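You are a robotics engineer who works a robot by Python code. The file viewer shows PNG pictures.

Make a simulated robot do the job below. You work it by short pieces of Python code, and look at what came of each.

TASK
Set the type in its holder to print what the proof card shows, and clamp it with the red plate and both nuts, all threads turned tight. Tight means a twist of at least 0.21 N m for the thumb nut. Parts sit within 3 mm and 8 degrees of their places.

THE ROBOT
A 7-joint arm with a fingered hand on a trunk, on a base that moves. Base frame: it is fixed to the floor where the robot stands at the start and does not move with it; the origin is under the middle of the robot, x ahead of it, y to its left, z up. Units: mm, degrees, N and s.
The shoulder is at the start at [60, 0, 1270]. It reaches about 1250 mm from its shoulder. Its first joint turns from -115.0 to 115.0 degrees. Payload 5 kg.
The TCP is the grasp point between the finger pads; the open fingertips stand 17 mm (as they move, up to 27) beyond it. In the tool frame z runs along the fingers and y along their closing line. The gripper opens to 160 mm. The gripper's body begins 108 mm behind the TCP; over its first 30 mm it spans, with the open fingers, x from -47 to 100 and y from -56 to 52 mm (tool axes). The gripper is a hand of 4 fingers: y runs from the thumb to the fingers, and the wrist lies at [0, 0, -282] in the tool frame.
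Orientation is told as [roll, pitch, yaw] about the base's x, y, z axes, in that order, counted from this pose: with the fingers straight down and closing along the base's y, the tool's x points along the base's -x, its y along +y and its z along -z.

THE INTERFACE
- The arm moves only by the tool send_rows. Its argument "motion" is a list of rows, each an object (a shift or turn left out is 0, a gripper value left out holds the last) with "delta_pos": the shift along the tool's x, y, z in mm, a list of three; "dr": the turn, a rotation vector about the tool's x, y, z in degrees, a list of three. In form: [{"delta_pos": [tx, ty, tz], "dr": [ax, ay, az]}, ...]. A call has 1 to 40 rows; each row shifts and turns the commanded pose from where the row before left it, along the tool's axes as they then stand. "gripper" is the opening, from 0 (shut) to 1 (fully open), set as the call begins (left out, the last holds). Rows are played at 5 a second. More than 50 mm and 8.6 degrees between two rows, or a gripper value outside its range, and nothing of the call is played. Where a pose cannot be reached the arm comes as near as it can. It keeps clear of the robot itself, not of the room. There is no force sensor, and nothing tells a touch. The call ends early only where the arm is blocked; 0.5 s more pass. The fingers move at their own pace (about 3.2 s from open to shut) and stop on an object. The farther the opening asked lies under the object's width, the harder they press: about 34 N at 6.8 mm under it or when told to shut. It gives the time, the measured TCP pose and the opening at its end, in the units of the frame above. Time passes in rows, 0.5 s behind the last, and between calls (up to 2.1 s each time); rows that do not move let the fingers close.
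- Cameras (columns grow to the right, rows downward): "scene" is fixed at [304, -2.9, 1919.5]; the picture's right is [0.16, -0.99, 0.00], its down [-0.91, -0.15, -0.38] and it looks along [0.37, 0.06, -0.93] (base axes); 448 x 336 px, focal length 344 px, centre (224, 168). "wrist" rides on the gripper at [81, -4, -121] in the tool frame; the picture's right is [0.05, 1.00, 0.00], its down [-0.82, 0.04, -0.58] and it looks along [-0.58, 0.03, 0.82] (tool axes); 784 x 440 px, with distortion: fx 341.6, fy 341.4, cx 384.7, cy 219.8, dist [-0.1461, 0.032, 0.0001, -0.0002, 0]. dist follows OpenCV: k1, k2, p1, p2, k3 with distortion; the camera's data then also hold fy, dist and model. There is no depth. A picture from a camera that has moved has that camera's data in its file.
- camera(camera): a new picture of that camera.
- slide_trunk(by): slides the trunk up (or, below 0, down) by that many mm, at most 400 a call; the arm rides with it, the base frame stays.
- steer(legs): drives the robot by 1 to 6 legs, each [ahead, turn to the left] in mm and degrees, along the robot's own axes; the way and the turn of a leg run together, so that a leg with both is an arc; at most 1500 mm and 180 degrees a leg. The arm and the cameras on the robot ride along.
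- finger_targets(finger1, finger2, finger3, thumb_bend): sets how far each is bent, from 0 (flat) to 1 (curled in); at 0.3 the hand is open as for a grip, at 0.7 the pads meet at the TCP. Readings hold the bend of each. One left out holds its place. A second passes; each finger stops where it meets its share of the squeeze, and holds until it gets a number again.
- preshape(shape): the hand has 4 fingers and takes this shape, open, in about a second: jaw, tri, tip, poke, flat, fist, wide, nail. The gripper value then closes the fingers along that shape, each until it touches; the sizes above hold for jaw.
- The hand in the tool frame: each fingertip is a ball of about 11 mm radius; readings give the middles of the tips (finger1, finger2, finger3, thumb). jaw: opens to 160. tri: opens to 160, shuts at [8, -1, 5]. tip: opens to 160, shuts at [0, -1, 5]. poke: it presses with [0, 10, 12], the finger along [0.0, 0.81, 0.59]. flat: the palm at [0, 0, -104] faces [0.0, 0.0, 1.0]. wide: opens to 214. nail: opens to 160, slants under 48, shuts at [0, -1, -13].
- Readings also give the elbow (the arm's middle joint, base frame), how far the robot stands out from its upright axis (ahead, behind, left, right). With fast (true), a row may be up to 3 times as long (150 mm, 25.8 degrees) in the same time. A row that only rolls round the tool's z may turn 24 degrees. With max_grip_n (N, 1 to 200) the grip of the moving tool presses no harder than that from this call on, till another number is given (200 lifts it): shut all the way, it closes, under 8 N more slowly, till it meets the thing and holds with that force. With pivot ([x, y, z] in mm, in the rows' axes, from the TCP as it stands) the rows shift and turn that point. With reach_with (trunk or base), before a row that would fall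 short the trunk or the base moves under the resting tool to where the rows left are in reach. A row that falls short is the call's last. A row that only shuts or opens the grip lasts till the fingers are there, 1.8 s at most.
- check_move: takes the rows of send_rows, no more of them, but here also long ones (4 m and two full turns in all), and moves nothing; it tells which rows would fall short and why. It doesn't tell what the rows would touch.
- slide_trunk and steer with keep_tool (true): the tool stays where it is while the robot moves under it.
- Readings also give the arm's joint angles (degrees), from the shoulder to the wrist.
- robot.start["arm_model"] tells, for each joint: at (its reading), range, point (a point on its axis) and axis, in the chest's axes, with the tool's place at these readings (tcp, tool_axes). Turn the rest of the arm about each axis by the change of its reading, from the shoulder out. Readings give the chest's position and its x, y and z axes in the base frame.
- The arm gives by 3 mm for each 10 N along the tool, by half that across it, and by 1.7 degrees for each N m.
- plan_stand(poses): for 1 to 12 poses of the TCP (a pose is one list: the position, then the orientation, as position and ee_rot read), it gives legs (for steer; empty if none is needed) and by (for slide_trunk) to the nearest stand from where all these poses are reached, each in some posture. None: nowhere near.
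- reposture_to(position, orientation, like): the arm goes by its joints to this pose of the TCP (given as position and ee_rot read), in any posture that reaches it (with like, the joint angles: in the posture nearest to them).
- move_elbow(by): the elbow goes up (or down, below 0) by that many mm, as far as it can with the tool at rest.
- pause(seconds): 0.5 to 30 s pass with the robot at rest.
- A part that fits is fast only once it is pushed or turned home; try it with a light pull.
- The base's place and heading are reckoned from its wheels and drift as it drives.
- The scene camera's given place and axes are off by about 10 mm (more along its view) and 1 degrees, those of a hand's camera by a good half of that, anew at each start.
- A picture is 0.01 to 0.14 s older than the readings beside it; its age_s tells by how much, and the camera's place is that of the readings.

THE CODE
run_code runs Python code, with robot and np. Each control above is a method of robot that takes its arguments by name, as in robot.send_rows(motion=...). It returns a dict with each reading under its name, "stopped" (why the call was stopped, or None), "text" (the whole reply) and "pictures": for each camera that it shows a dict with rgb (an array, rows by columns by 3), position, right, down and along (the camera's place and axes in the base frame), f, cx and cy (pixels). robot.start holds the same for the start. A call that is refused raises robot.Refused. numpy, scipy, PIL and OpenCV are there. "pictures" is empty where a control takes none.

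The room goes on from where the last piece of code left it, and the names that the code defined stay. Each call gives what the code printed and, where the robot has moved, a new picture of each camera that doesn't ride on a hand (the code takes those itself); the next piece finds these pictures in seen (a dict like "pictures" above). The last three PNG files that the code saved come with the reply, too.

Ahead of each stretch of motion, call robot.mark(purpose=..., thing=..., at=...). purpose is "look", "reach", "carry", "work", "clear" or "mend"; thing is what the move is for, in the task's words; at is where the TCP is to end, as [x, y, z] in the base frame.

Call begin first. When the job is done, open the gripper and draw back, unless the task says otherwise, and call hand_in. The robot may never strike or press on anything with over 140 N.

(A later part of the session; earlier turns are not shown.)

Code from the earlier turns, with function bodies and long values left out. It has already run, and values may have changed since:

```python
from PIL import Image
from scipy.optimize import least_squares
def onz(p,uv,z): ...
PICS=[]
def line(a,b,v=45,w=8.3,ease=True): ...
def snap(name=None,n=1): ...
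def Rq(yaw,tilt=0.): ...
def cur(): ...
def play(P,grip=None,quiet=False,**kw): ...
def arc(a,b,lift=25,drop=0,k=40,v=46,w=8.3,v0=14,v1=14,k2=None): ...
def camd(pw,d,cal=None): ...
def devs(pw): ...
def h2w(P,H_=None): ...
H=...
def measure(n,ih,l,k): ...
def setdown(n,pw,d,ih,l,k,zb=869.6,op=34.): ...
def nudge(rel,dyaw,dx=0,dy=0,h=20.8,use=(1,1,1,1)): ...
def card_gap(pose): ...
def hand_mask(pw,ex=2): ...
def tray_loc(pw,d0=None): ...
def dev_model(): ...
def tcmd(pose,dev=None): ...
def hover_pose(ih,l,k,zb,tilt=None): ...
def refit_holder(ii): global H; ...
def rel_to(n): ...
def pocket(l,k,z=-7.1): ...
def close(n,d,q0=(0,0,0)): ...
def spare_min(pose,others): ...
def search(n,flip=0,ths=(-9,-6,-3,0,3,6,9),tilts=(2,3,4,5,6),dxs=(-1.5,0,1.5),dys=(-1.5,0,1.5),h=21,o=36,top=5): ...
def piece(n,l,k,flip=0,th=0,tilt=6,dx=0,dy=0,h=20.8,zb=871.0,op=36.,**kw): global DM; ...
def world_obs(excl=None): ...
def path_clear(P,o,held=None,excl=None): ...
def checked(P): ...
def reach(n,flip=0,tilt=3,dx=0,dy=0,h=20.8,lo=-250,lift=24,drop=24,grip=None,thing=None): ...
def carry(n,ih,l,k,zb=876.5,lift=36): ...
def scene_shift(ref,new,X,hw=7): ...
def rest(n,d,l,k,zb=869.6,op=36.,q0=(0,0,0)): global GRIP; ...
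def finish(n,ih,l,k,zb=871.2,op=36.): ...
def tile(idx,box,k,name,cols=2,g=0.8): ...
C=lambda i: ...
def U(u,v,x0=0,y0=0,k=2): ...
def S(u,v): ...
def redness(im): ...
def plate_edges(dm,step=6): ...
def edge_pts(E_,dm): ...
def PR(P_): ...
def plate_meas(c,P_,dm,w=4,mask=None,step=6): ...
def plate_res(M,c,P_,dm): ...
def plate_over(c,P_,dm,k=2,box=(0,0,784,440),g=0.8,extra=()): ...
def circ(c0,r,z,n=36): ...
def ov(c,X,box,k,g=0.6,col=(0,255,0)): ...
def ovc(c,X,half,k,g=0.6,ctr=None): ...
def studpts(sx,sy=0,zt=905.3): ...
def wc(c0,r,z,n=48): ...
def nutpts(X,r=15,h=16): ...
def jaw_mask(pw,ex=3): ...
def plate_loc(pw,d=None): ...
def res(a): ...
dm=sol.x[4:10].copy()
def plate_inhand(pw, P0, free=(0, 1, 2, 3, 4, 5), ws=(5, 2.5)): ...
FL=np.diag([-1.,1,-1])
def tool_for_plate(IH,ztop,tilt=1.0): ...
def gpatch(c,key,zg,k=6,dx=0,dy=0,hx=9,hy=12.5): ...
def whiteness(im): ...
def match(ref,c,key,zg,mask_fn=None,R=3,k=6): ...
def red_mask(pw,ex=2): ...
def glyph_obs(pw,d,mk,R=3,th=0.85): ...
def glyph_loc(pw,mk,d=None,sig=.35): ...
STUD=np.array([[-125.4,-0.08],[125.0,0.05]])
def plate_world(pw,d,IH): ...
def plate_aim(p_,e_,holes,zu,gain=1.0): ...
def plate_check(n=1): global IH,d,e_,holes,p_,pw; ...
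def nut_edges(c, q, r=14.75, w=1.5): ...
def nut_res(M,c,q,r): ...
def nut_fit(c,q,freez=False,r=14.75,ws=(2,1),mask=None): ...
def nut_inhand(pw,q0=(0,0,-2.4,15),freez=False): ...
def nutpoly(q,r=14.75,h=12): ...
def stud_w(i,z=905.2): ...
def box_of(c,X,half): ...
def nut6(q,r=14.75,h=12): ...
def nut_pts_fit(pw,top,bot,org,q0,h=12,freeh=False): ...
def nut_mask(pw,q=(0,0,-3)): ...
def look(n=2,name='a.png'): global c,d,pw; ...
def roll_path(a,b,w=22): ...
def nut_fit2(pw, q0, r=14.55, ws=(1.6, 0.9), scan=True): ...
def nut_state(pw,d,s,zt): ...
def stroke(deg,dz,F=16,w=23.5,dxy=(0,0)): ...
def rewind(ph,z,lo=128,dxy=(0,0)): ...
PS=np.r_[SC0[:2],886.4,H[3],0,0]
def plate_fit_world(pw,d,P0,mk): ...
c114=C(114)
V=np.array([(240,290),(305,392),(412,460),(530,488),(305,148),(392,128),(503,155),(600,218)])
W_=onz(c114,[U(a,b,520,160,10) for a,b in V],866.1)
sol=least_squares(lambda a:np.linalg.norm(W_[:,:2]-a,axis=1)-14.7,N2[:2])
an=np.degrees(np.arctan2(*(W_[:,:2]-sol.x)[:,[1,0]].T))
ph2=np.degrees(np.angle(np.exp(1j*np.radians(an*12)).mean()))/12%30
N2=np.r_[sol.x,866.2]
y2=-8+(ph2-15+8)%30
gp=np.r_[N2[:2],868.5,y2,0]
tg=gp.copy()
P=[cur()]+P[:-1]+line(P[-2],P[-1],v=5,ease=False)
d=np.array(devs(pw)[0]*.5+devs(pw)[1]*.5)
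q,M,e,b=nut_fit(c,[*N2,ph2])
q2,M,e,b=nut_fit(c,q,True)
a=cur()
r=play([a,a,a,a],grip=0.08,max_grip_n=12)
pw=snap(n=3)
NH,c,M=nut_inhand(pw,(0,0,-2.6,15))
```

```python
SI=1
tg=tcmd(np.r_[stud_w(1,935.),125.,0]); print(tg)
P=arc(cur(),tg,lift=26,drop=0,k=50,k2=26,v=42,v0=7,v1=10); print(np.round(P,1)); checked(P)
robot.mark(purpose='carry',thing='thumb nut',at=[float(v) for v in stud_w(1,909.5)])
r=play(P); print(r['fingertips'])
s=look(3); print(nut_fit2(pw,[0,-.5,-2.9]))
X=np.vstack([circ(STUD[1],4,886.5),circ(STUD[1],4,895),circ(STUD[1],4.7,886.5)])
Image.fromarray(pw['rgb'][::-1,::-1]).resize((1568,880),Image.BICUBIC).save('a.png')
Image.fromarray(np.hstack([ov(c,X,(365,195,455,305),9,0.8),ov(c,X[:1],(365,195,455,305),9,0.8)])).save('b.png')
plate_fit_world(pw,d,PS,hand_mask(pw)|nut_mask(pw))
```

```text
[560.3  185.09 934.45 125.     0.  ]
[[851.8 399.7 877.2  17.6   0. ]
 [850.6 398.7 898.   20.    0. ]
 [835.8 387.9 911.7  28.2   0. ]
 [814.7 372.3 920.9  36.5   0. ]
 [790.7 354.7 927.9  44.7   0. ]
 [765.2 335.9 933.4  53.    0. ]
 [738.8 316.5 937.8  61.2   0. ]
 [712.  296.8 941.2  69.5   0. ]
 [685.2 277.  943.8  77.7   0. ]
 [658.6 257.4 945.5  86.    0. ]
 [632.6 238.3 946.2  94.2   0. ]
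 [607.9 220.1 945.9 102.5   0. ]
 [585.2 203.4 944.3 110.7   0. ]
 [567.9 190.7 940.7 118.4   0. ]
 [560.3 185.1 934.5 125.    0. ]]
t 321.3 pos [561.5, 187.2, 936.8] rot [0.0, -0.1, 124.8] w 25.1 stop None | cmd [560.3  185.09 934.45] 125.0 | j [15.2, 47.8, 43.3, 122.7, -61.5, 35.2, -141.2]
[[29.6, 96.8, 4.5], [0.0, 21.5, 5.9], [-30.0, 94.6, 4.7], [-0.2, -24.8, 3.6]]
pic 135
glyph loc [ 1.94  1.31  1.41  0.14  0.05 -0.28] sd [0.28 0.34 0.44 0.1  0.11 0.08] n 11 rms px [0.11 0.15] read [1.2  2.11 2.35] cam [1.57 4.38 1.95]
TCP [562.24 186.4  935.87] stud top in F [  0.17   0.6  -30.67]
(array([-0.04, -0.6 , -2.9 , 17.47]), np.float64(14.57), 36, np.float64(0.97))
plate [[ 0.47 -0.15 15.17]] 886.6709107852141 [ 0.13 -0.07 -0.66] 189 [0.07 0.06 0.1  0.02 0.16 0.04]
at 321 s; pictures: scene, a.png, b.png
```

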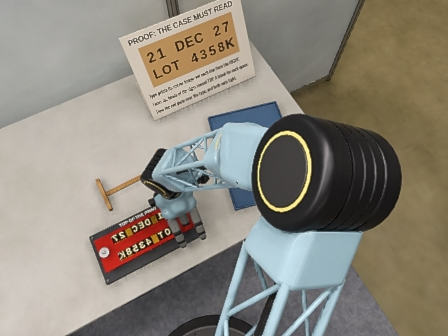

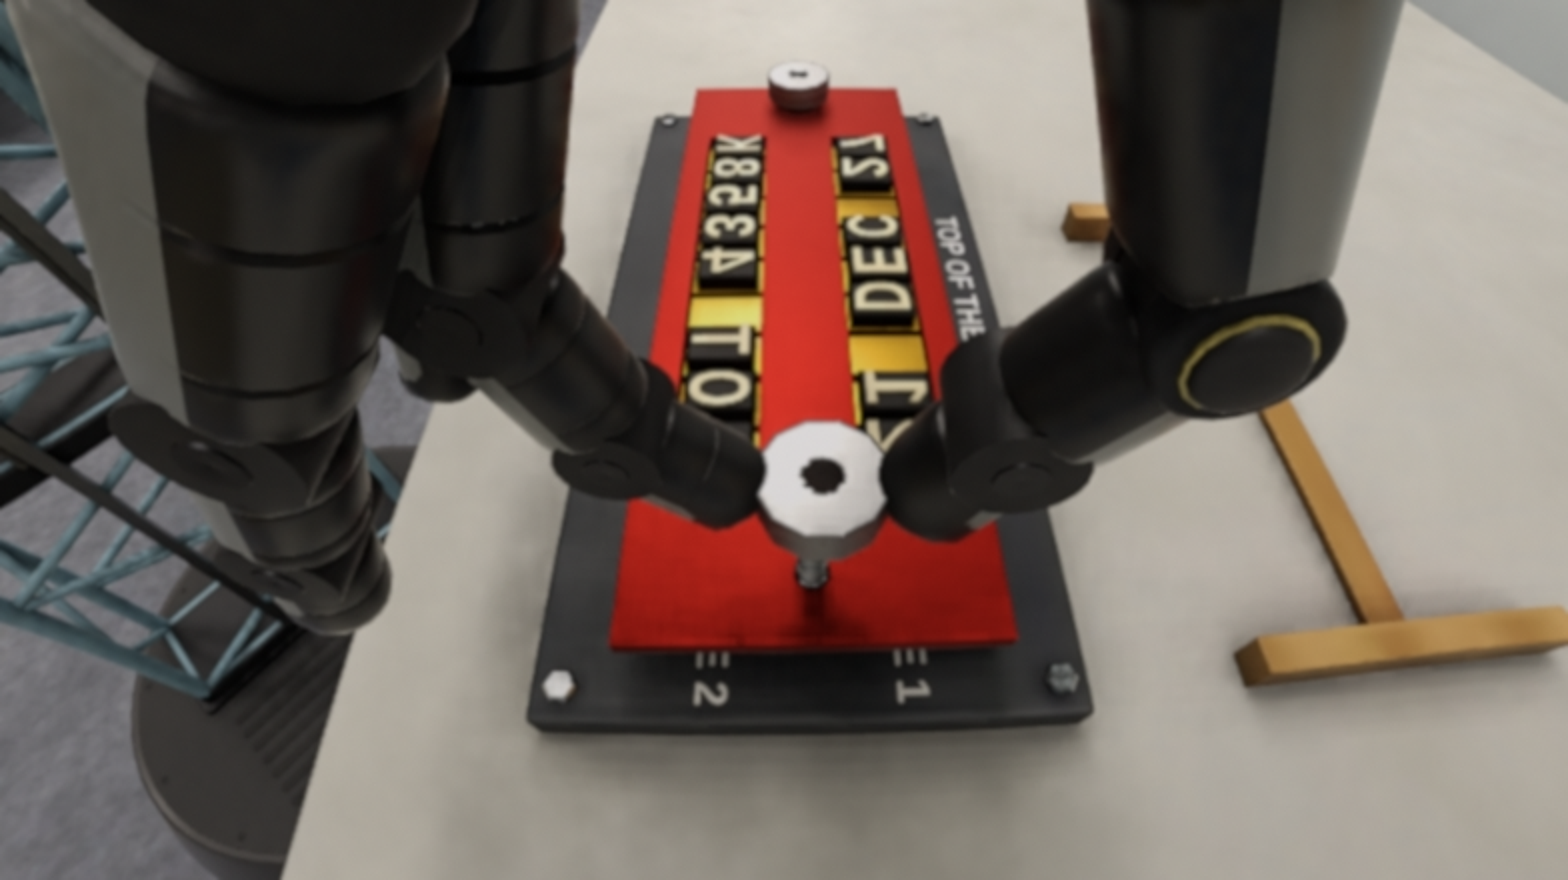

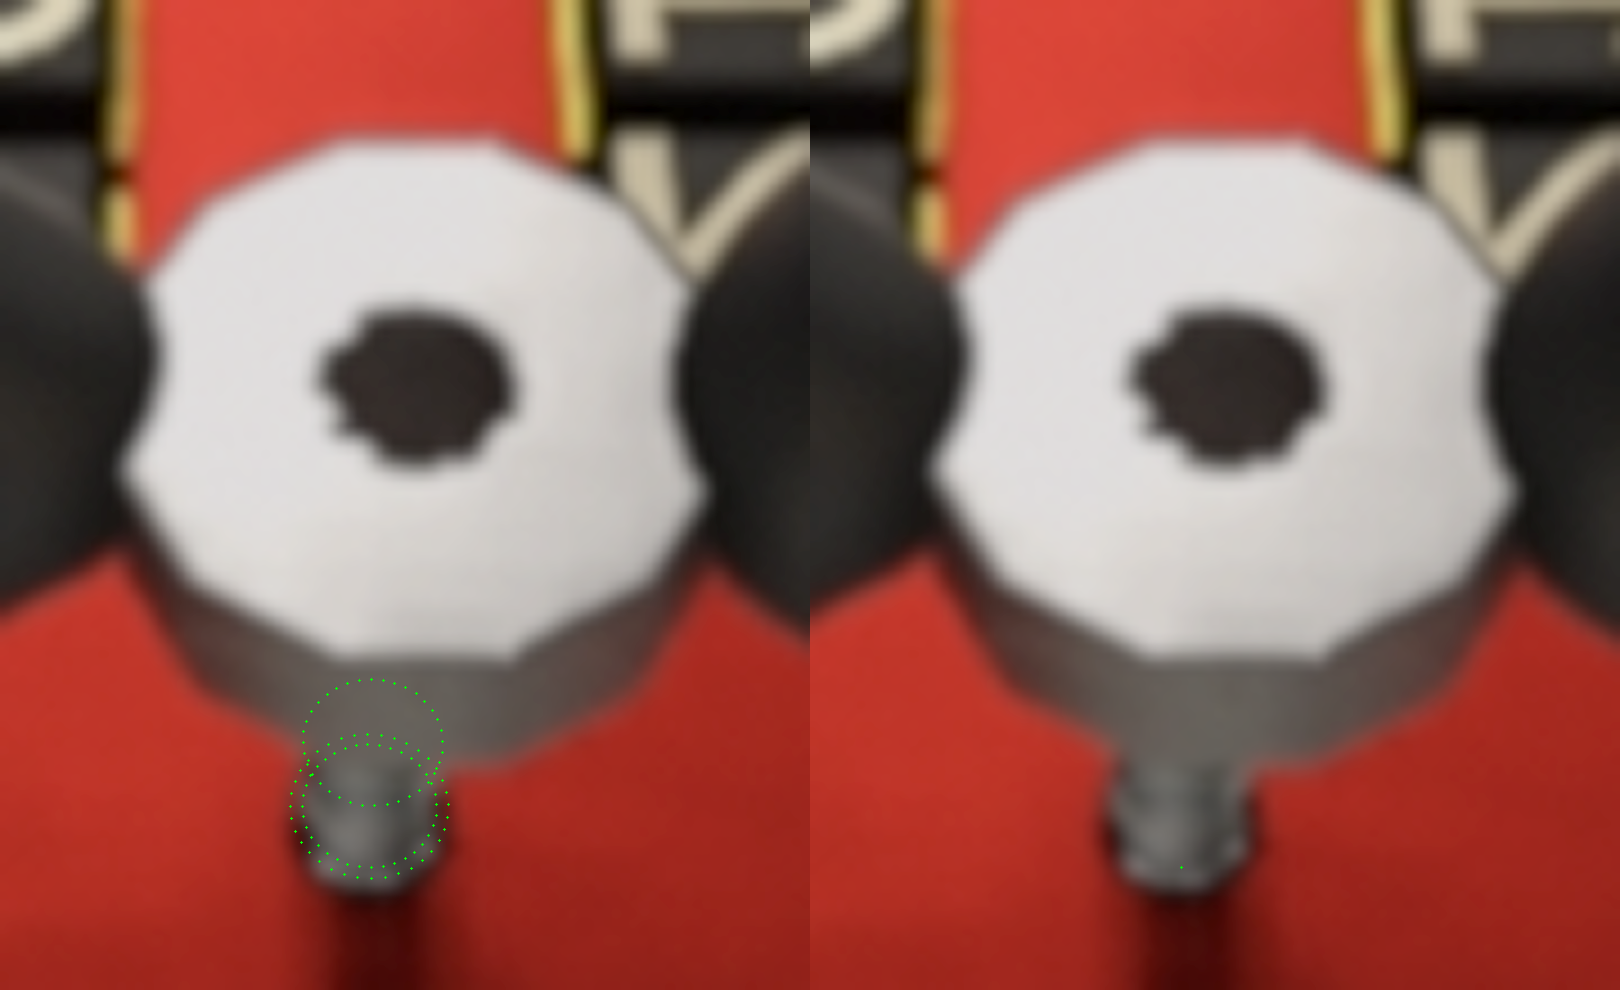

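```python
P1=np.r_[h2w([0.6,0.1,0])[0,:2],886.3,H[3]+0.1,0,0]
mk=hand_mask(pw)|nut_mask(pw)
M=plate_meas(c,P1,dm,3,mk,3); r_=plate_res(M,c,P1,dm)
for t in range(5):
    for sg in(1,-1):
        col=1 if t in(0,2,3) else 0; sel=(M[:,4]==t)&(np.sign(M[:,col])==sg)
        if sel.sum()<2: continue
        if col==1: print(t,sg,[(int(x0_),round(float(r_[sel&(M[:,0]>=x0_)&(M[:,0]<x0_+50)].mean()),2)) for x0_ in range(-150,150,50) if (sel&(M[:,0]>=x0_)&(M[:,0]<x0_+50)).any()])
        else: print(t,sg,round(float(r_[sel].mean()),2),'low',M[sel,6].mean())
Image.fromarray(plate_over(c,P1,dm,6,(290,240,530,340),0.8)).save('a.png')
Image.fromarray(plate_over(c,P1,dm,7,(310,20,500,190),0.8)).save('b.png')
```

```text
0 1 [(-150, 0.77), (-100, 0.22), (-50, 0.17), (0, -0.0), (100, -0.57)]
0 -1 [(-150, 0.07), (-100, -0.44), (-50, -0.61), (0, -0.65), (100, -1.03)]
1 1 1.49 low 1.0
1 -1 1.4 low 0.0
2 1 [(-100, -0.94), (-50, -0.48), (0, -1.03)]
2 -1 [(-100, -1.03), (-50, -1.45), (50, -1.28)]
3 1 [(-100, -0.09), (-50, 0.13), (0, 0.06)]
3 -1 [(-100, 0.28), (-50, 0.35), (0, 0.64)]
4 -1 3.1 low 1.0
at 321 s; pictures: a.png, b.png
```

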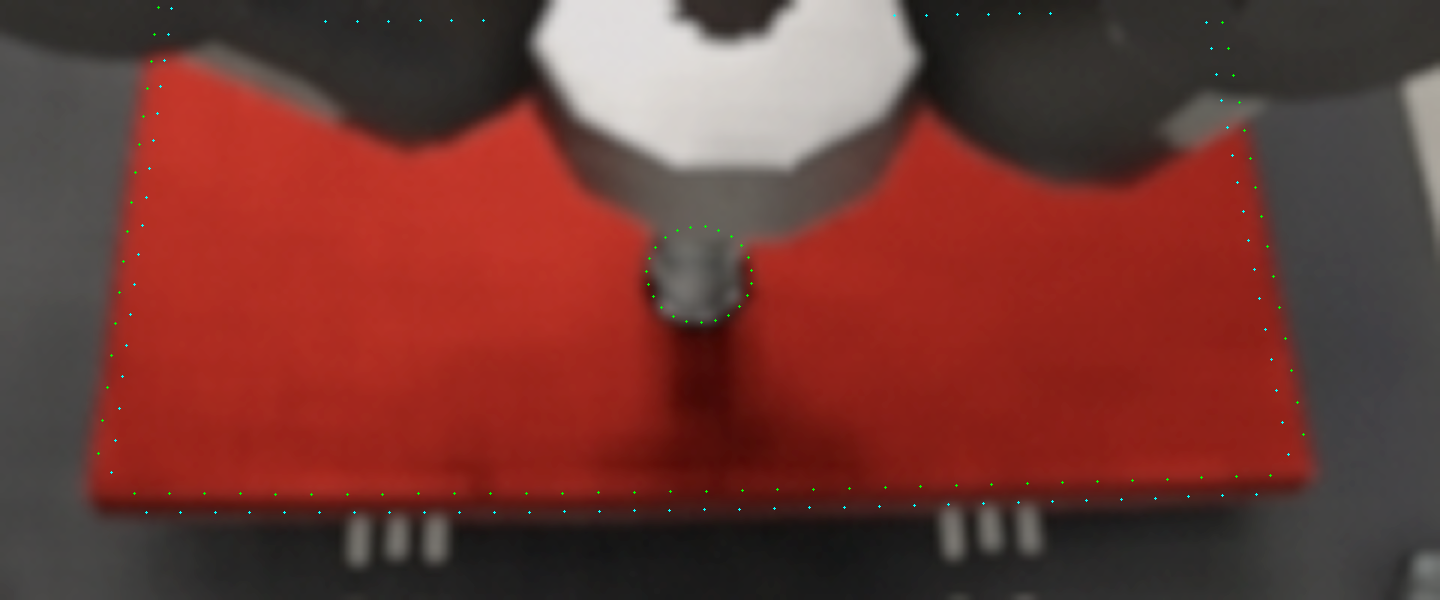

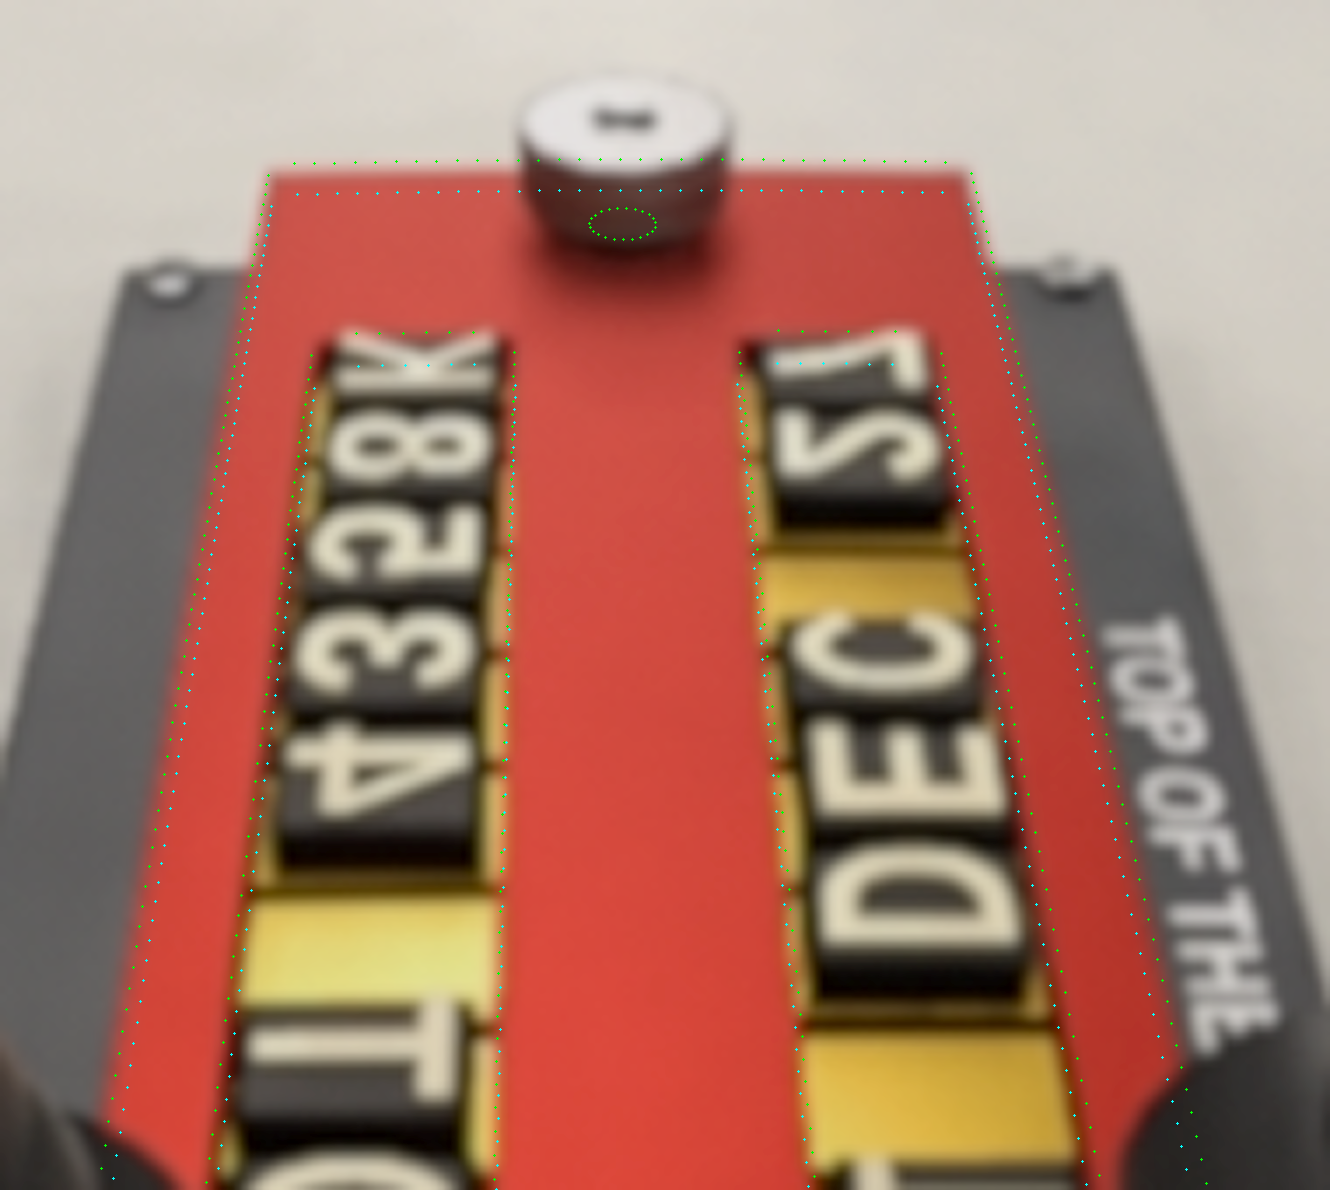

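```python
a=cur(); a[:3]+=Rq(a[3],0)@FL@np.array([-0.4,1.2,0]); b=a.copy(); a[2]-=7; b[2]-=15.8
play([a]+line(a,b,v=3,ease=False))
s=look(3); print(nut_fit2(pw,[0,-.5,-2.9])); tile([len(PICS)-2,len(PICS)-1],(365,195,455,295),9,'a.png',g=0.8)
```

```text
t 322.5 pos [560.3, 185.6, 919.4] rot [-0.1, -0.1, 124.8] w 25.1 stop None | cmd [559.55 184.08 918.65] 125.0 | j [14.0, 49.0, 41.4, 122.6, -63.5, 33.8, -139.7]
pic 136
glyph loc [ 2.22  0.94  0.38  0.19  0.09 -0.22] sd [0.26 0.31 0.38 0.1  0.11 0.07] n 11 rms px [0.08 0.14] read [0.75 1.52 0.75] cam [1.7  3.7  0.95]
TCP [561.77 185.01 919.03] stud top in F [  1.07  -0.6  -13.84]
(array([ 0.03, -0.69, -2.9 , 16.96]), np.float64(14.68), 36, np.float64(0.89))
at 322 s; pictures: scene, a.png
```

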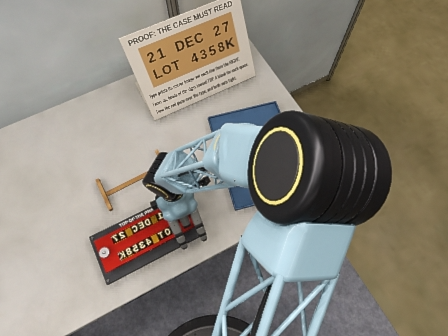

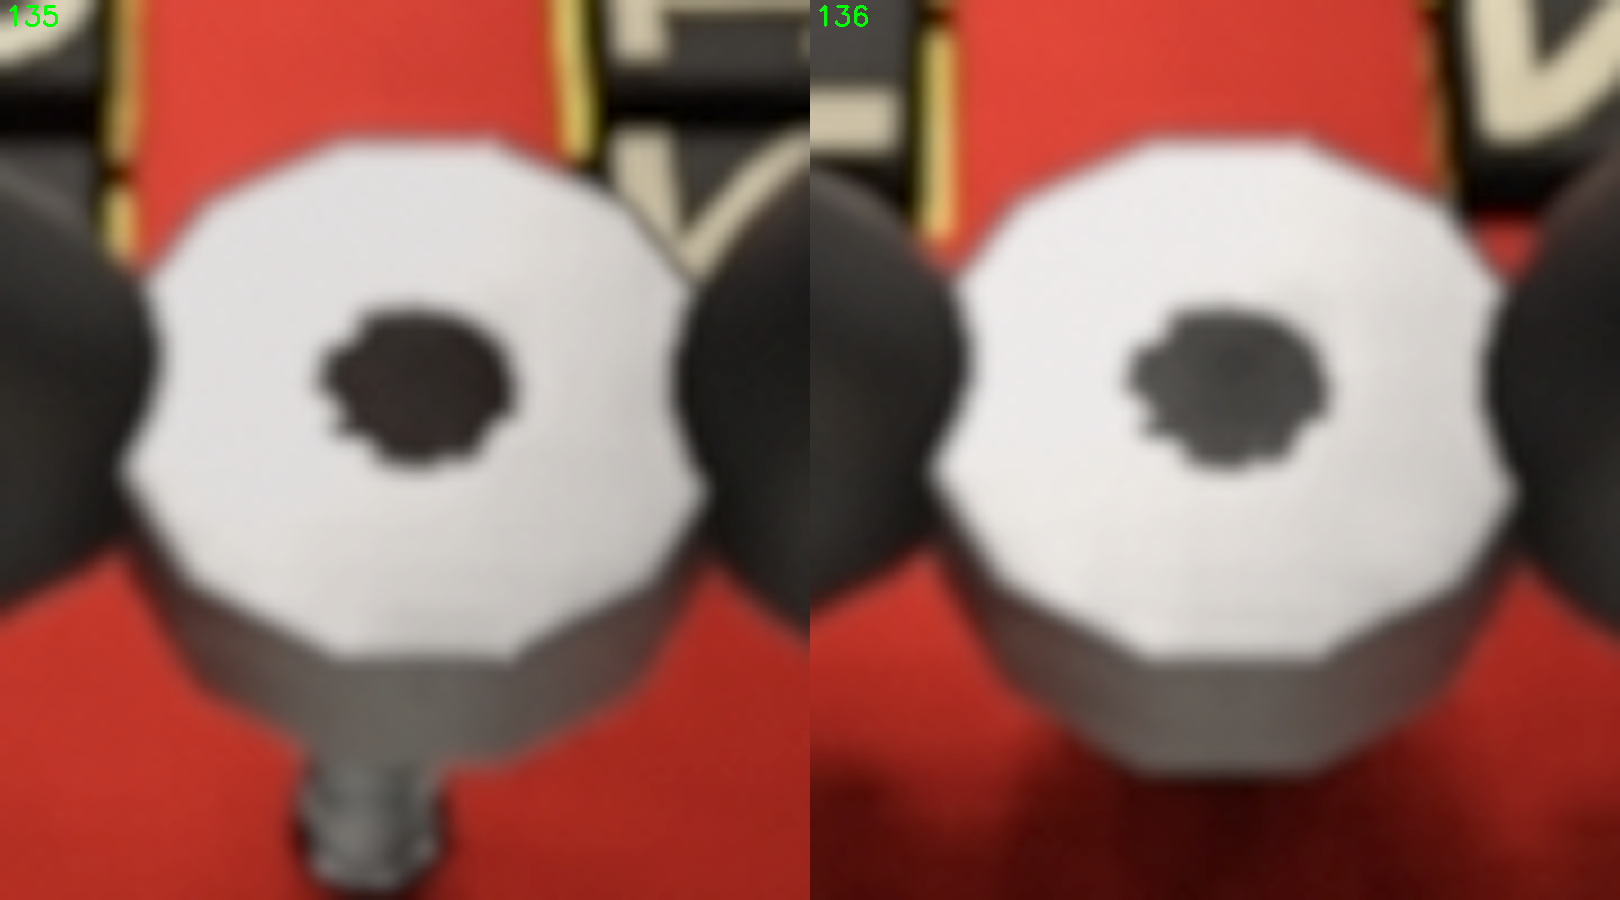

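```python
b=cur(); b[:3]+=Rq(b[3],0)@FL@np.array([0.3,-0.2,-11.0])
play(line(cur(),b,v=3,ease=True))
s=look(3); q,ph=nut_state(pw,d,s,907.0); tile([122,len(PICS)-1],(365,195,455,295),9,'a.png',g=0.8)
```

```text
t 323.8 pos [560.4, 187.0, 910.2] rot [0.0, 0.0, 124.8] w 25.4 stop None | cmd [559.54 184.44 907.65] 125.0 | j [13.5, 49.9, 40.7, 122.4, -64.9, 33.4, -138.6]
pic 137
glyph loc [ 2.12  0.74  1.12  0.19  0.09 -0.21] sd [0.21 0.27 0.37 0.1  0.13 0.07] n 13 rms px [0.11 0.15] read [0.86 2.56 2.55] cam [1.45 2.42 1.62]
TCP [561.66 185.18 908.77] stud top in F [ 0.9  -0.6  -3.58]
nut in F [-0.26 -0.49 -1.77 16.99] r 14.6 36 0.86 world phase 21.8 hand yaw 124.79
at 324 s; pictures: scene, a.png
```

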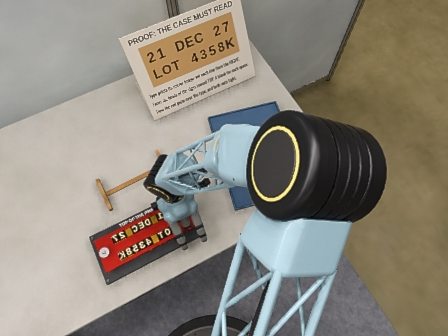

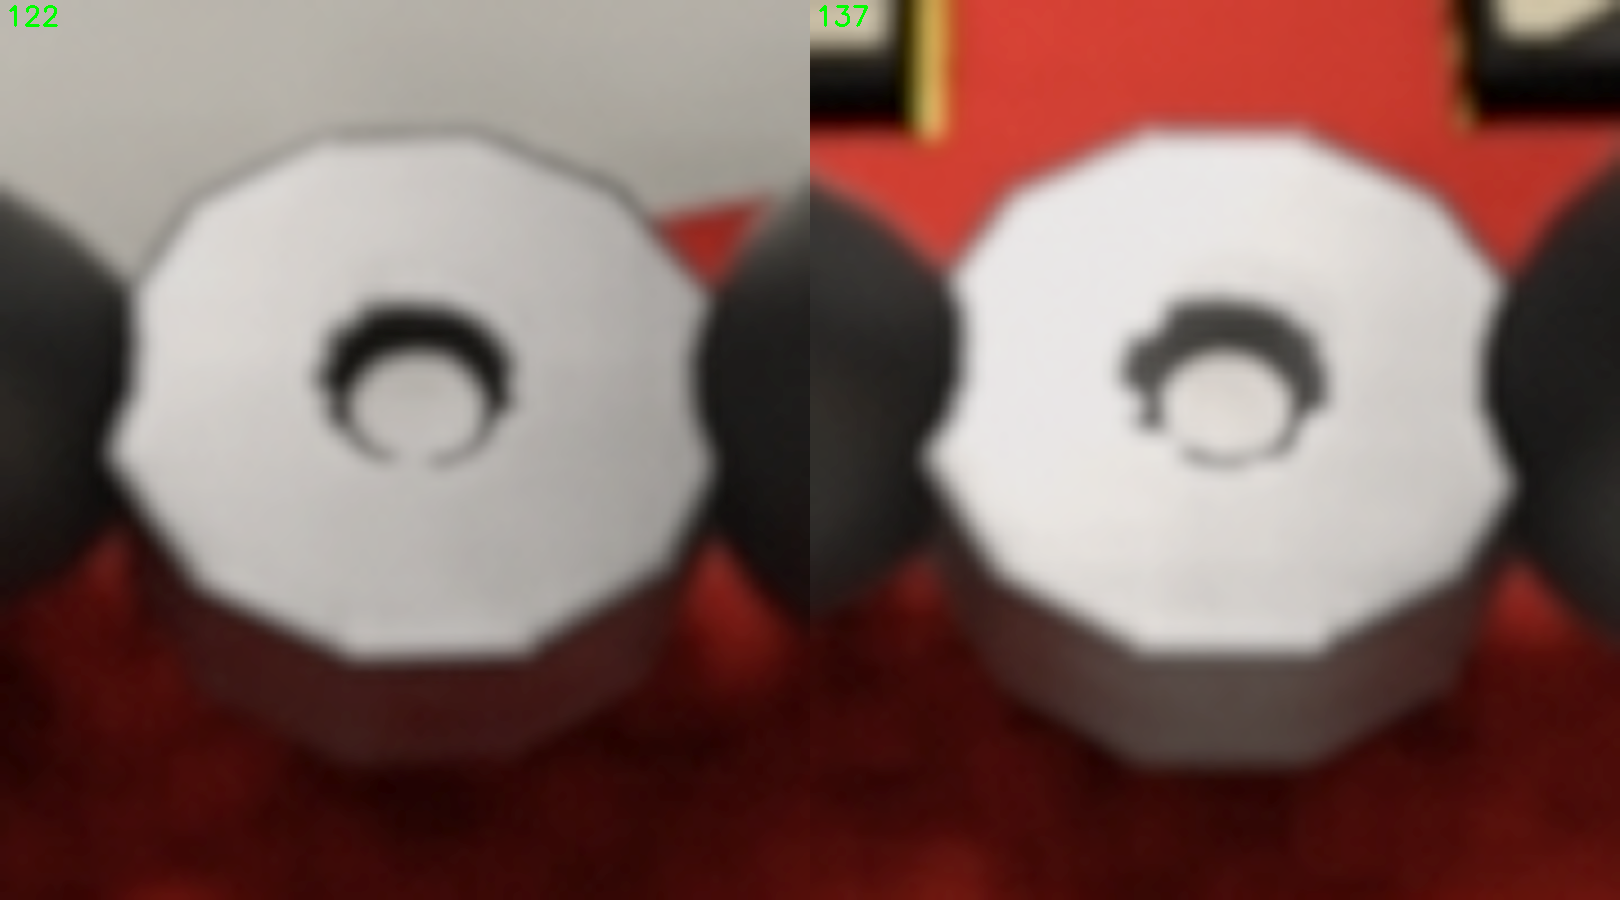

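```python
a=cur(); b=a.copy(); b[3]-=375; b[2]-=0.8
P=roll_path(a,b,23.5); checked(P)
robot.mark(purpose='work',thing='thumb nut',at=[float(v) for v in stud_w(1,905.5)])
r=play(P); print(r['fingertips'])
s=look(2); q,ph=nut_state(pw,d,s,905.9); tile([len(PICS)-2,len(PICS)-1],(365,195,455,295),9,'a.png',g=0.8)
```

```text
t 327.7 pos [559.8, 185.8, 907.5] rot [-0.1, -0.2, 109.5] w 25.4 stop None | cmd [559.54 184.44 906.85] -250.0 | j [-49.8, 47.6, -35.4, 122.4, 60.3, 29.8, 127.9]
[[29.6, 96.8, 4.5], [0.0, 21.5, 5.9], [-30.0, 94.6, 4.7], [-0.2, -24.8, 3.6]]
pic 138
glyph loc [ 2.    0.59  0.66  0.39  0.1  -0.38] sd [0.2  0.34 0.37 0.09 0.12 0.08] n 8 rms px [0.09 0.2 ] read [0.26 1.36 0.65] cam [2.42 2.64 1.68]
TCP [561.54 185.03 907.52] stud top in F [ 1.13 -0.5  -2.33]
nut in F [-0.14 -0.56 -1.62 19.31] r 14.63 36 0.72 world phase 8.9 hand yaw -250.38
at 328 s; pictures: scene, a.png
```

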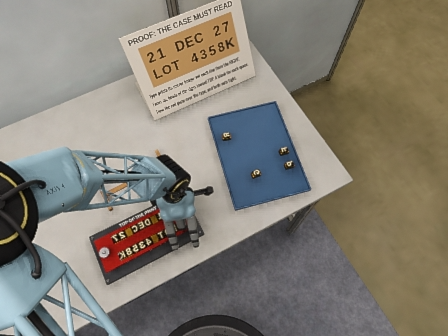

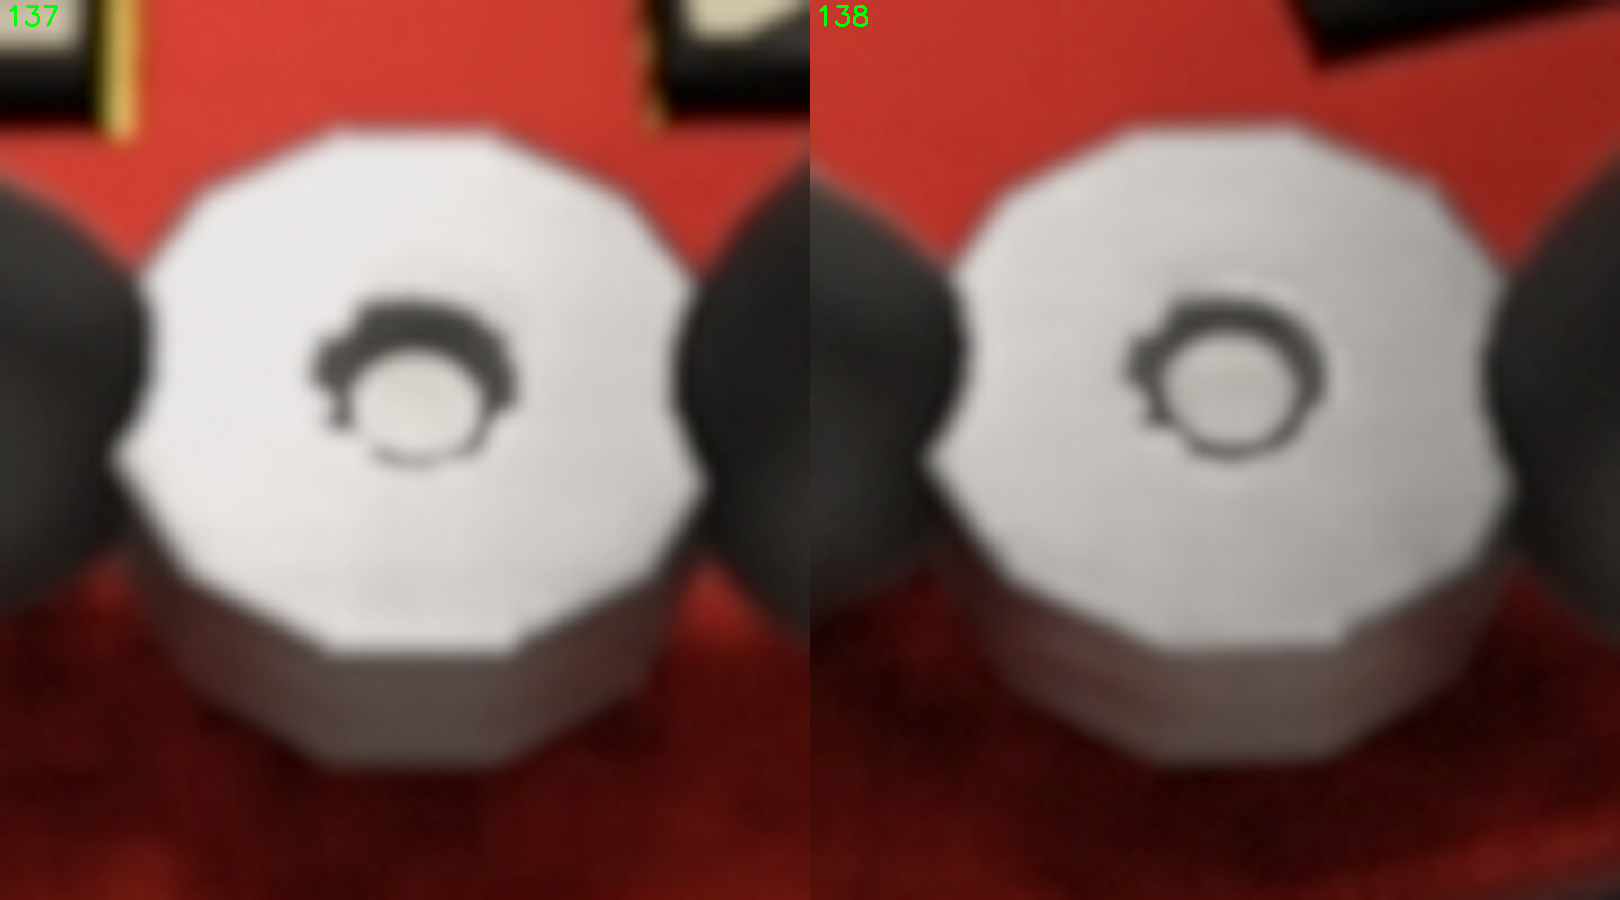

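```python
TOT=373
rewind(ph,907.5,lo=110,dxy=(0,0.2))
s=look(2); q0_,ph=nut_state(pw,d,s,905.9)
stroke(390,1.3,F=13)
s=look(2); q,ph=nut_state(pw,d,s,904.6); tile([len(PICS)-2,len(PICS)-1],(365,195,455,295),9,'a.png',g=0.8); TOT+=390-(q[3]-q0_[3])
```

```text
t 332.6 pos [561.1, 184.6, 909.4] rot [-0.1, 0.1, 114.1] w 40.5 stop None | cmd [559.54 184.64 907.5 ] 113.94 | j [12.1, 49.1, 39.0, 122.4, -63.6, 32.1, -128.8]
pic 139
glyph loc [ 2.44 -0.18  0.68  0.01  0.02  0.29] sd [0.19 0.27 0.37 0.12 0.13 0.07] n 13 rms px [0.1  0.17] read [ 1.56 -0.04  1.9 ] cam [1.16 1.58 0.63]
TCP [561.97 184.46 908.18] stud top in F [ 1.8  -0.43 -2.98]
nut in F [ 0.6  -0.49 -2.28 14.65] r 14.61 48 0.77 world phase 8.9 hand yaw 114.23
t 334.6 pos [561.0, 185.3, 908.4] rot [0.1, 0.1, 113.6] w 26.5 stop None | cmd [559.54 184.64 907.5 ] 113.94 | j [12.0, 49.1, 38.8, 122.4, -63.6, 32.0, -128.3]
t 338.6 pos [561.2, 185.6, 906.7] rot [0.3, 0.1, 83.6] w 25.1 stop None | cmd [559.54 184.64 906.2 ] -276.06 | j [-53.5, 49.8, -39.9, 122.2, 64.4, 33.0, 151.2]
[[30.4, 99.3, 3.3], [-0.1, 21.0, 6.1], [-30.7, 94.9, 5.3], [0.5, -24.3, 2.5]]
pic 140
glyph loc [ 2.05  0.06  0.45  0.02  0.1  -0.28] sd [0.2  0.58 0.53 0.11 0.11 0.12] n 3 rms px [0.2  0.13] read [1.66 0.96 0.5 ] cam [2.27 2.06 1.52]
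TCP [561.59 184.7  906.65] stud top in F [ 1.57  0.13 -1.45]
nut in F [ 0.39 -0.25 -2.05 19.68] r 14.99 35 0.89 world phase 13.3 hand yaw -276.34
at 339 s; pictures: scene, a.png
```

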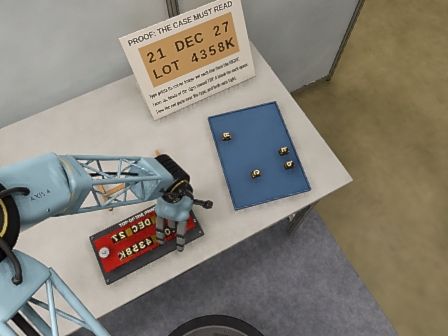

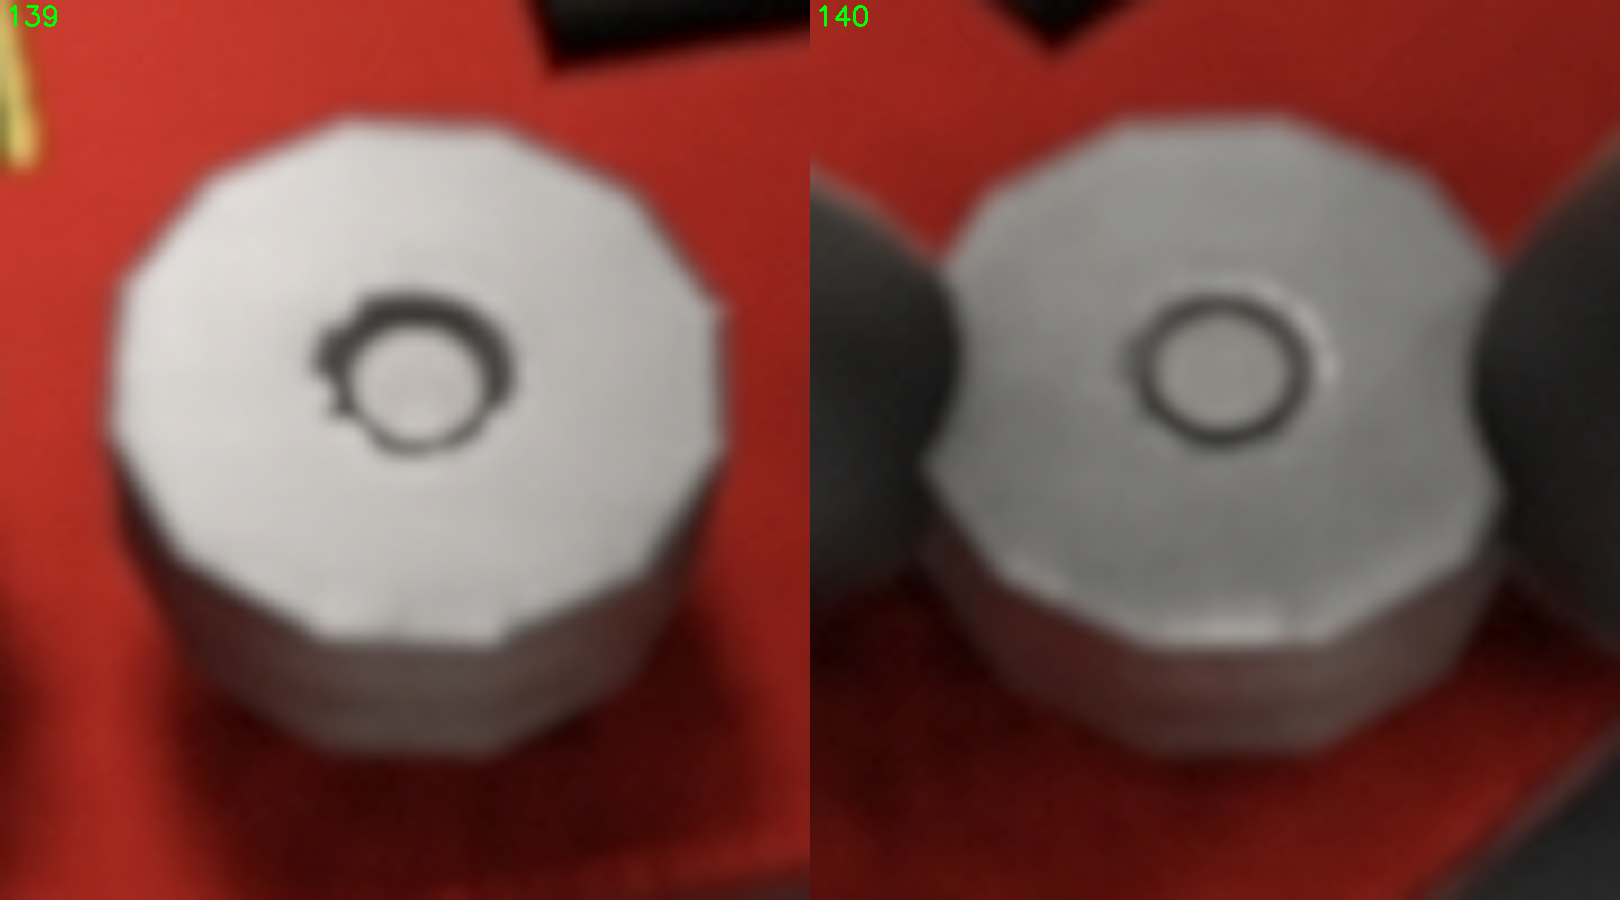

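```python
rewind(ph,906.4,lo=110,dxy=(-0.2,0.4))
s=look(2); q0_,ph=nut_state(pw,d,s,904.6)
stroke(390,1.1,F=13)
s=look(2); q,ph=nut_state(pw,d,s,903.4); tile([len(PICS)-2,len(PICS)-1],(365,195,455,295),9,'a.png',g=0.8); TOT+=390-(q[3]-q0_[3]); print(TOT)
```

```text
t 343.8 pos [560.5, 185.6, 908.7] rot [0.0, 0.4, 118.3] w 40.8 stop None | cmd [559.34 185.04 906.4 ] 118.34 | j [12.5, 49.5, 39.6, 122.3, -64.4, 32.8, -132.3]
pic 141
glyph loc [ 2.17 -0.92  0.84 -0.14  0.08  0.02] sd [0.2  0.29 0.37 0.1  0.12 0.07] n 13 rms px [0.11 0.19] read [1.16 0.56 2.3 ] cam [1.32 1.22 1.5 ]
TCP [561.51 184.11 907.24] stud top in F [ 1.85 -1.14 -2.04]
nut in F [ 0.54 -1.07 -2.64 14.56] r 14.58 48 0.84 world phase 12.9 hand yaw 118.36
t 345.1 pos [561.0, 183.6, 907.6] rot [0.1, 0.2, 117.9] w 27.0 stop None | cmd [559.34 185.04 906.4 ] 118.34 | j [12.4, 49.6, 39.4, 122.3, -64.4, 32.7, -132.0]
t 349.2 pos [560.0, 186.8, 907.5] rot [0.3, -0.2, 88.1] w 26.1 stop None | cmd [559.34 185.04 905.3 ] -271.66 | j [-52.7, 49.5, -39.0, 122.2, 64.1, 32.4, 146.8]
[[30.2, 105.1, 0.2], [-0.2, 21.0, 5.6], [-30.1, 100.9, 2.3], [-0.1, -24.8, 2.8]]
pic 142
few glyphs 0
TCP [560.38 186.82 906.89] stud top in F [-0.51 -1.26 -1.68]
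nut in F [ 1.   -0.48 -3.49 13.26] r 15.06 35 0.87 world phase 11.5 hand yaw -271.79
1149.2837975162547
at 349 s; pictures: scene, a.png
```

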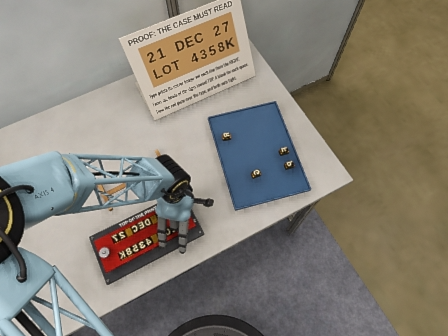

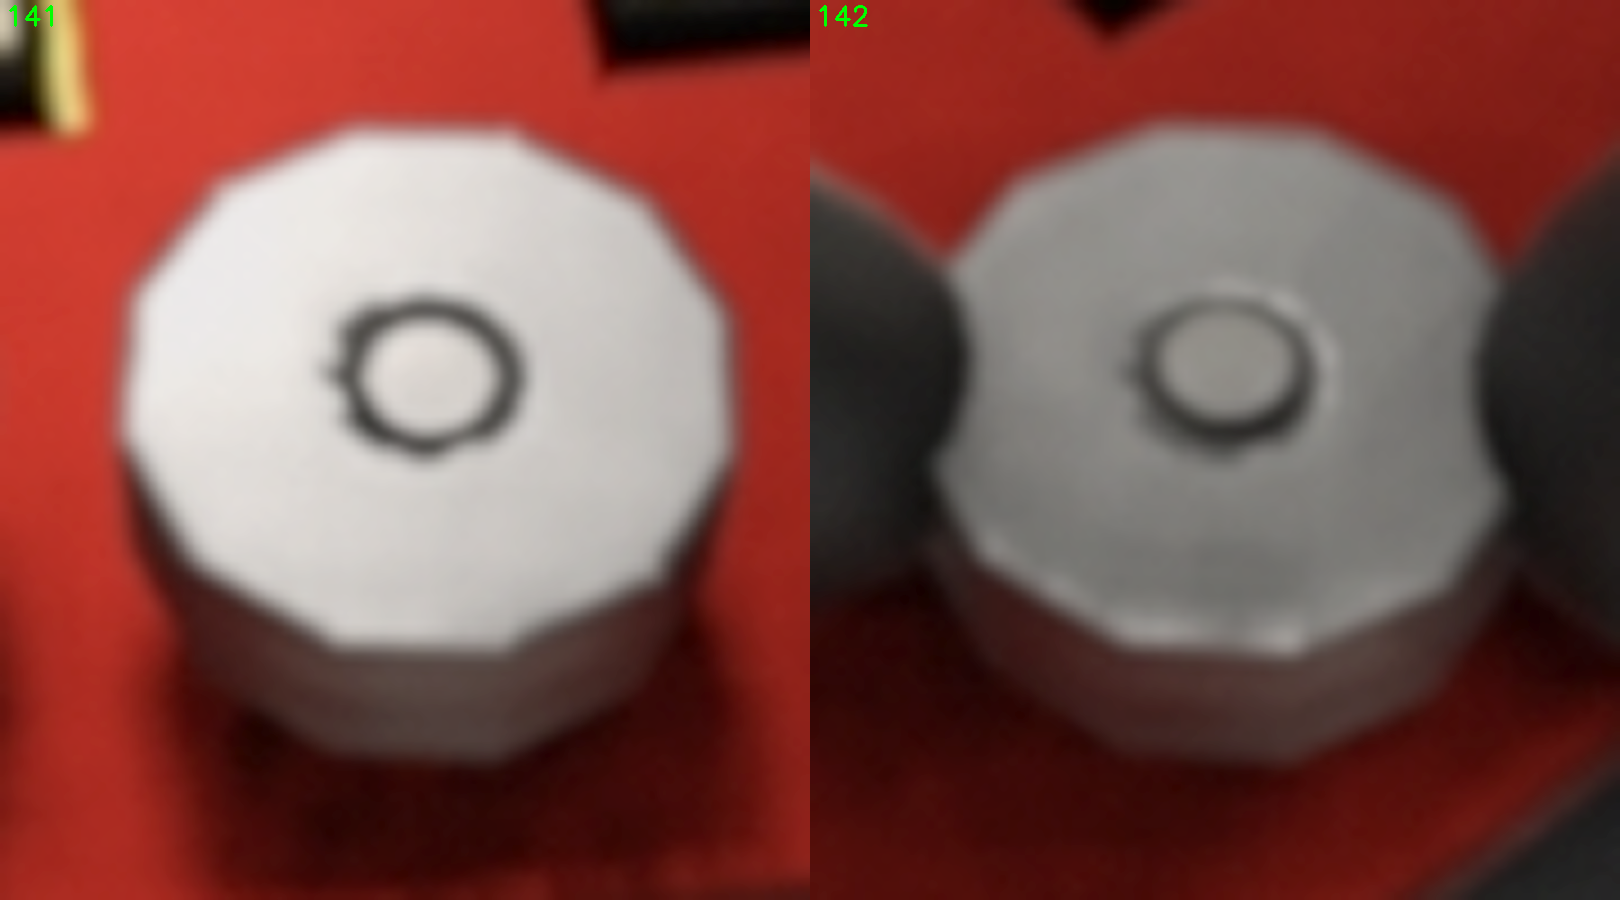

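```python
rewind(ph,905.2,lo=125,dxy=(0.3,0.3))
s=look(2); q0_,ph=nut_state(pw,d,s,903.4)
print(cur())
stroke(355,1.1,F=20)
s=look(3); q,ph=nut_state(pw,d,s,902.3); tile([len(PICS)-2,len(PICS)-1],(365,195,455,295),9,'a.png',g=0.8); print(TOT+355-(q[3]-q0_[3]))
Image.fromarray(pw['rgb'][::-1,::-1]).resize((1568,880),Image.BICUBIC).save('b.png')
```

```text
t 355.0 pos [559.8, 186.4, 907.6] rot [0.0, 0.2, 146.5] w 40.2 stop None | cmd [559.64 185.34 905.2 ] 146.47 | j [15.9, 52.1, 43.9, 122.4, -69.0, 36.1, -157.2]
pic 143
glyph loc [ 1.68 -0.26  0.32 -0.03 -0.12  0.  ] sd [0.35 0.28 0.44 0.13 0.14 0.08] n 11 rms px [0.17 0.41] read [0.16 1.06 2.4 ] cam [1.32 1.07 0.86]
TCP [561.32 185.07 905.52] stud top in F [ 0.41 -1.17 -0.32]
nut in F [-0.74 -0.86 -2.12 15.51] r 14.47 48 0.7 world phase 12.0 hand yaw 146.47
[559.64 185.34 905.2  146.47   0.  ]
t 356.5 pos [560.0, 186.9, 907.3] rot [0.0, 0.1, 146.3] w 22.6 stop None | cmd [559.64 185.34 905.2 ] 146.47 | j [15.9, 52.1, 43.9, 122.4, -69.1, 36.0, -157.0]
t 360.4 pos [570.7, 179.5, 905.6] rot [0.1, 1.3, 152.3] w 19.7 stop None | cmd [559.64 185.34 904.1 ] -208.53 | j [-42.6, 44.8, -26.7, 122.0, 49.6, 23.1, 93.7]
[[29.4, 114.9, -6.8], [0.6, 30.6, 9.5], [-30.0, 115.7, -8.2], [0.3, -22.0, 4.2]]
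pic 144
glyph loc [12.07 -7.01  0.88 -0.42 -1.04  0.65] sd [0.6  0.33 0.61 0.15 0.14 0.1 ] n 7 rms px [0.21 0.45] read [11.06 -5.84  1.5 ] cam [10.73 -6.89  2.88]
TCP [571.71 178.32 904.98] stud top in F [12.62 -2.31  0.47]
nut in F [11.64 -2.06 -2.68 16.66] r 14.76 40 0.87 world phase 18.8 hand yaw -207.89
1503.1386780500407
at 360 s; pictures: scene, a.png, b.png
```

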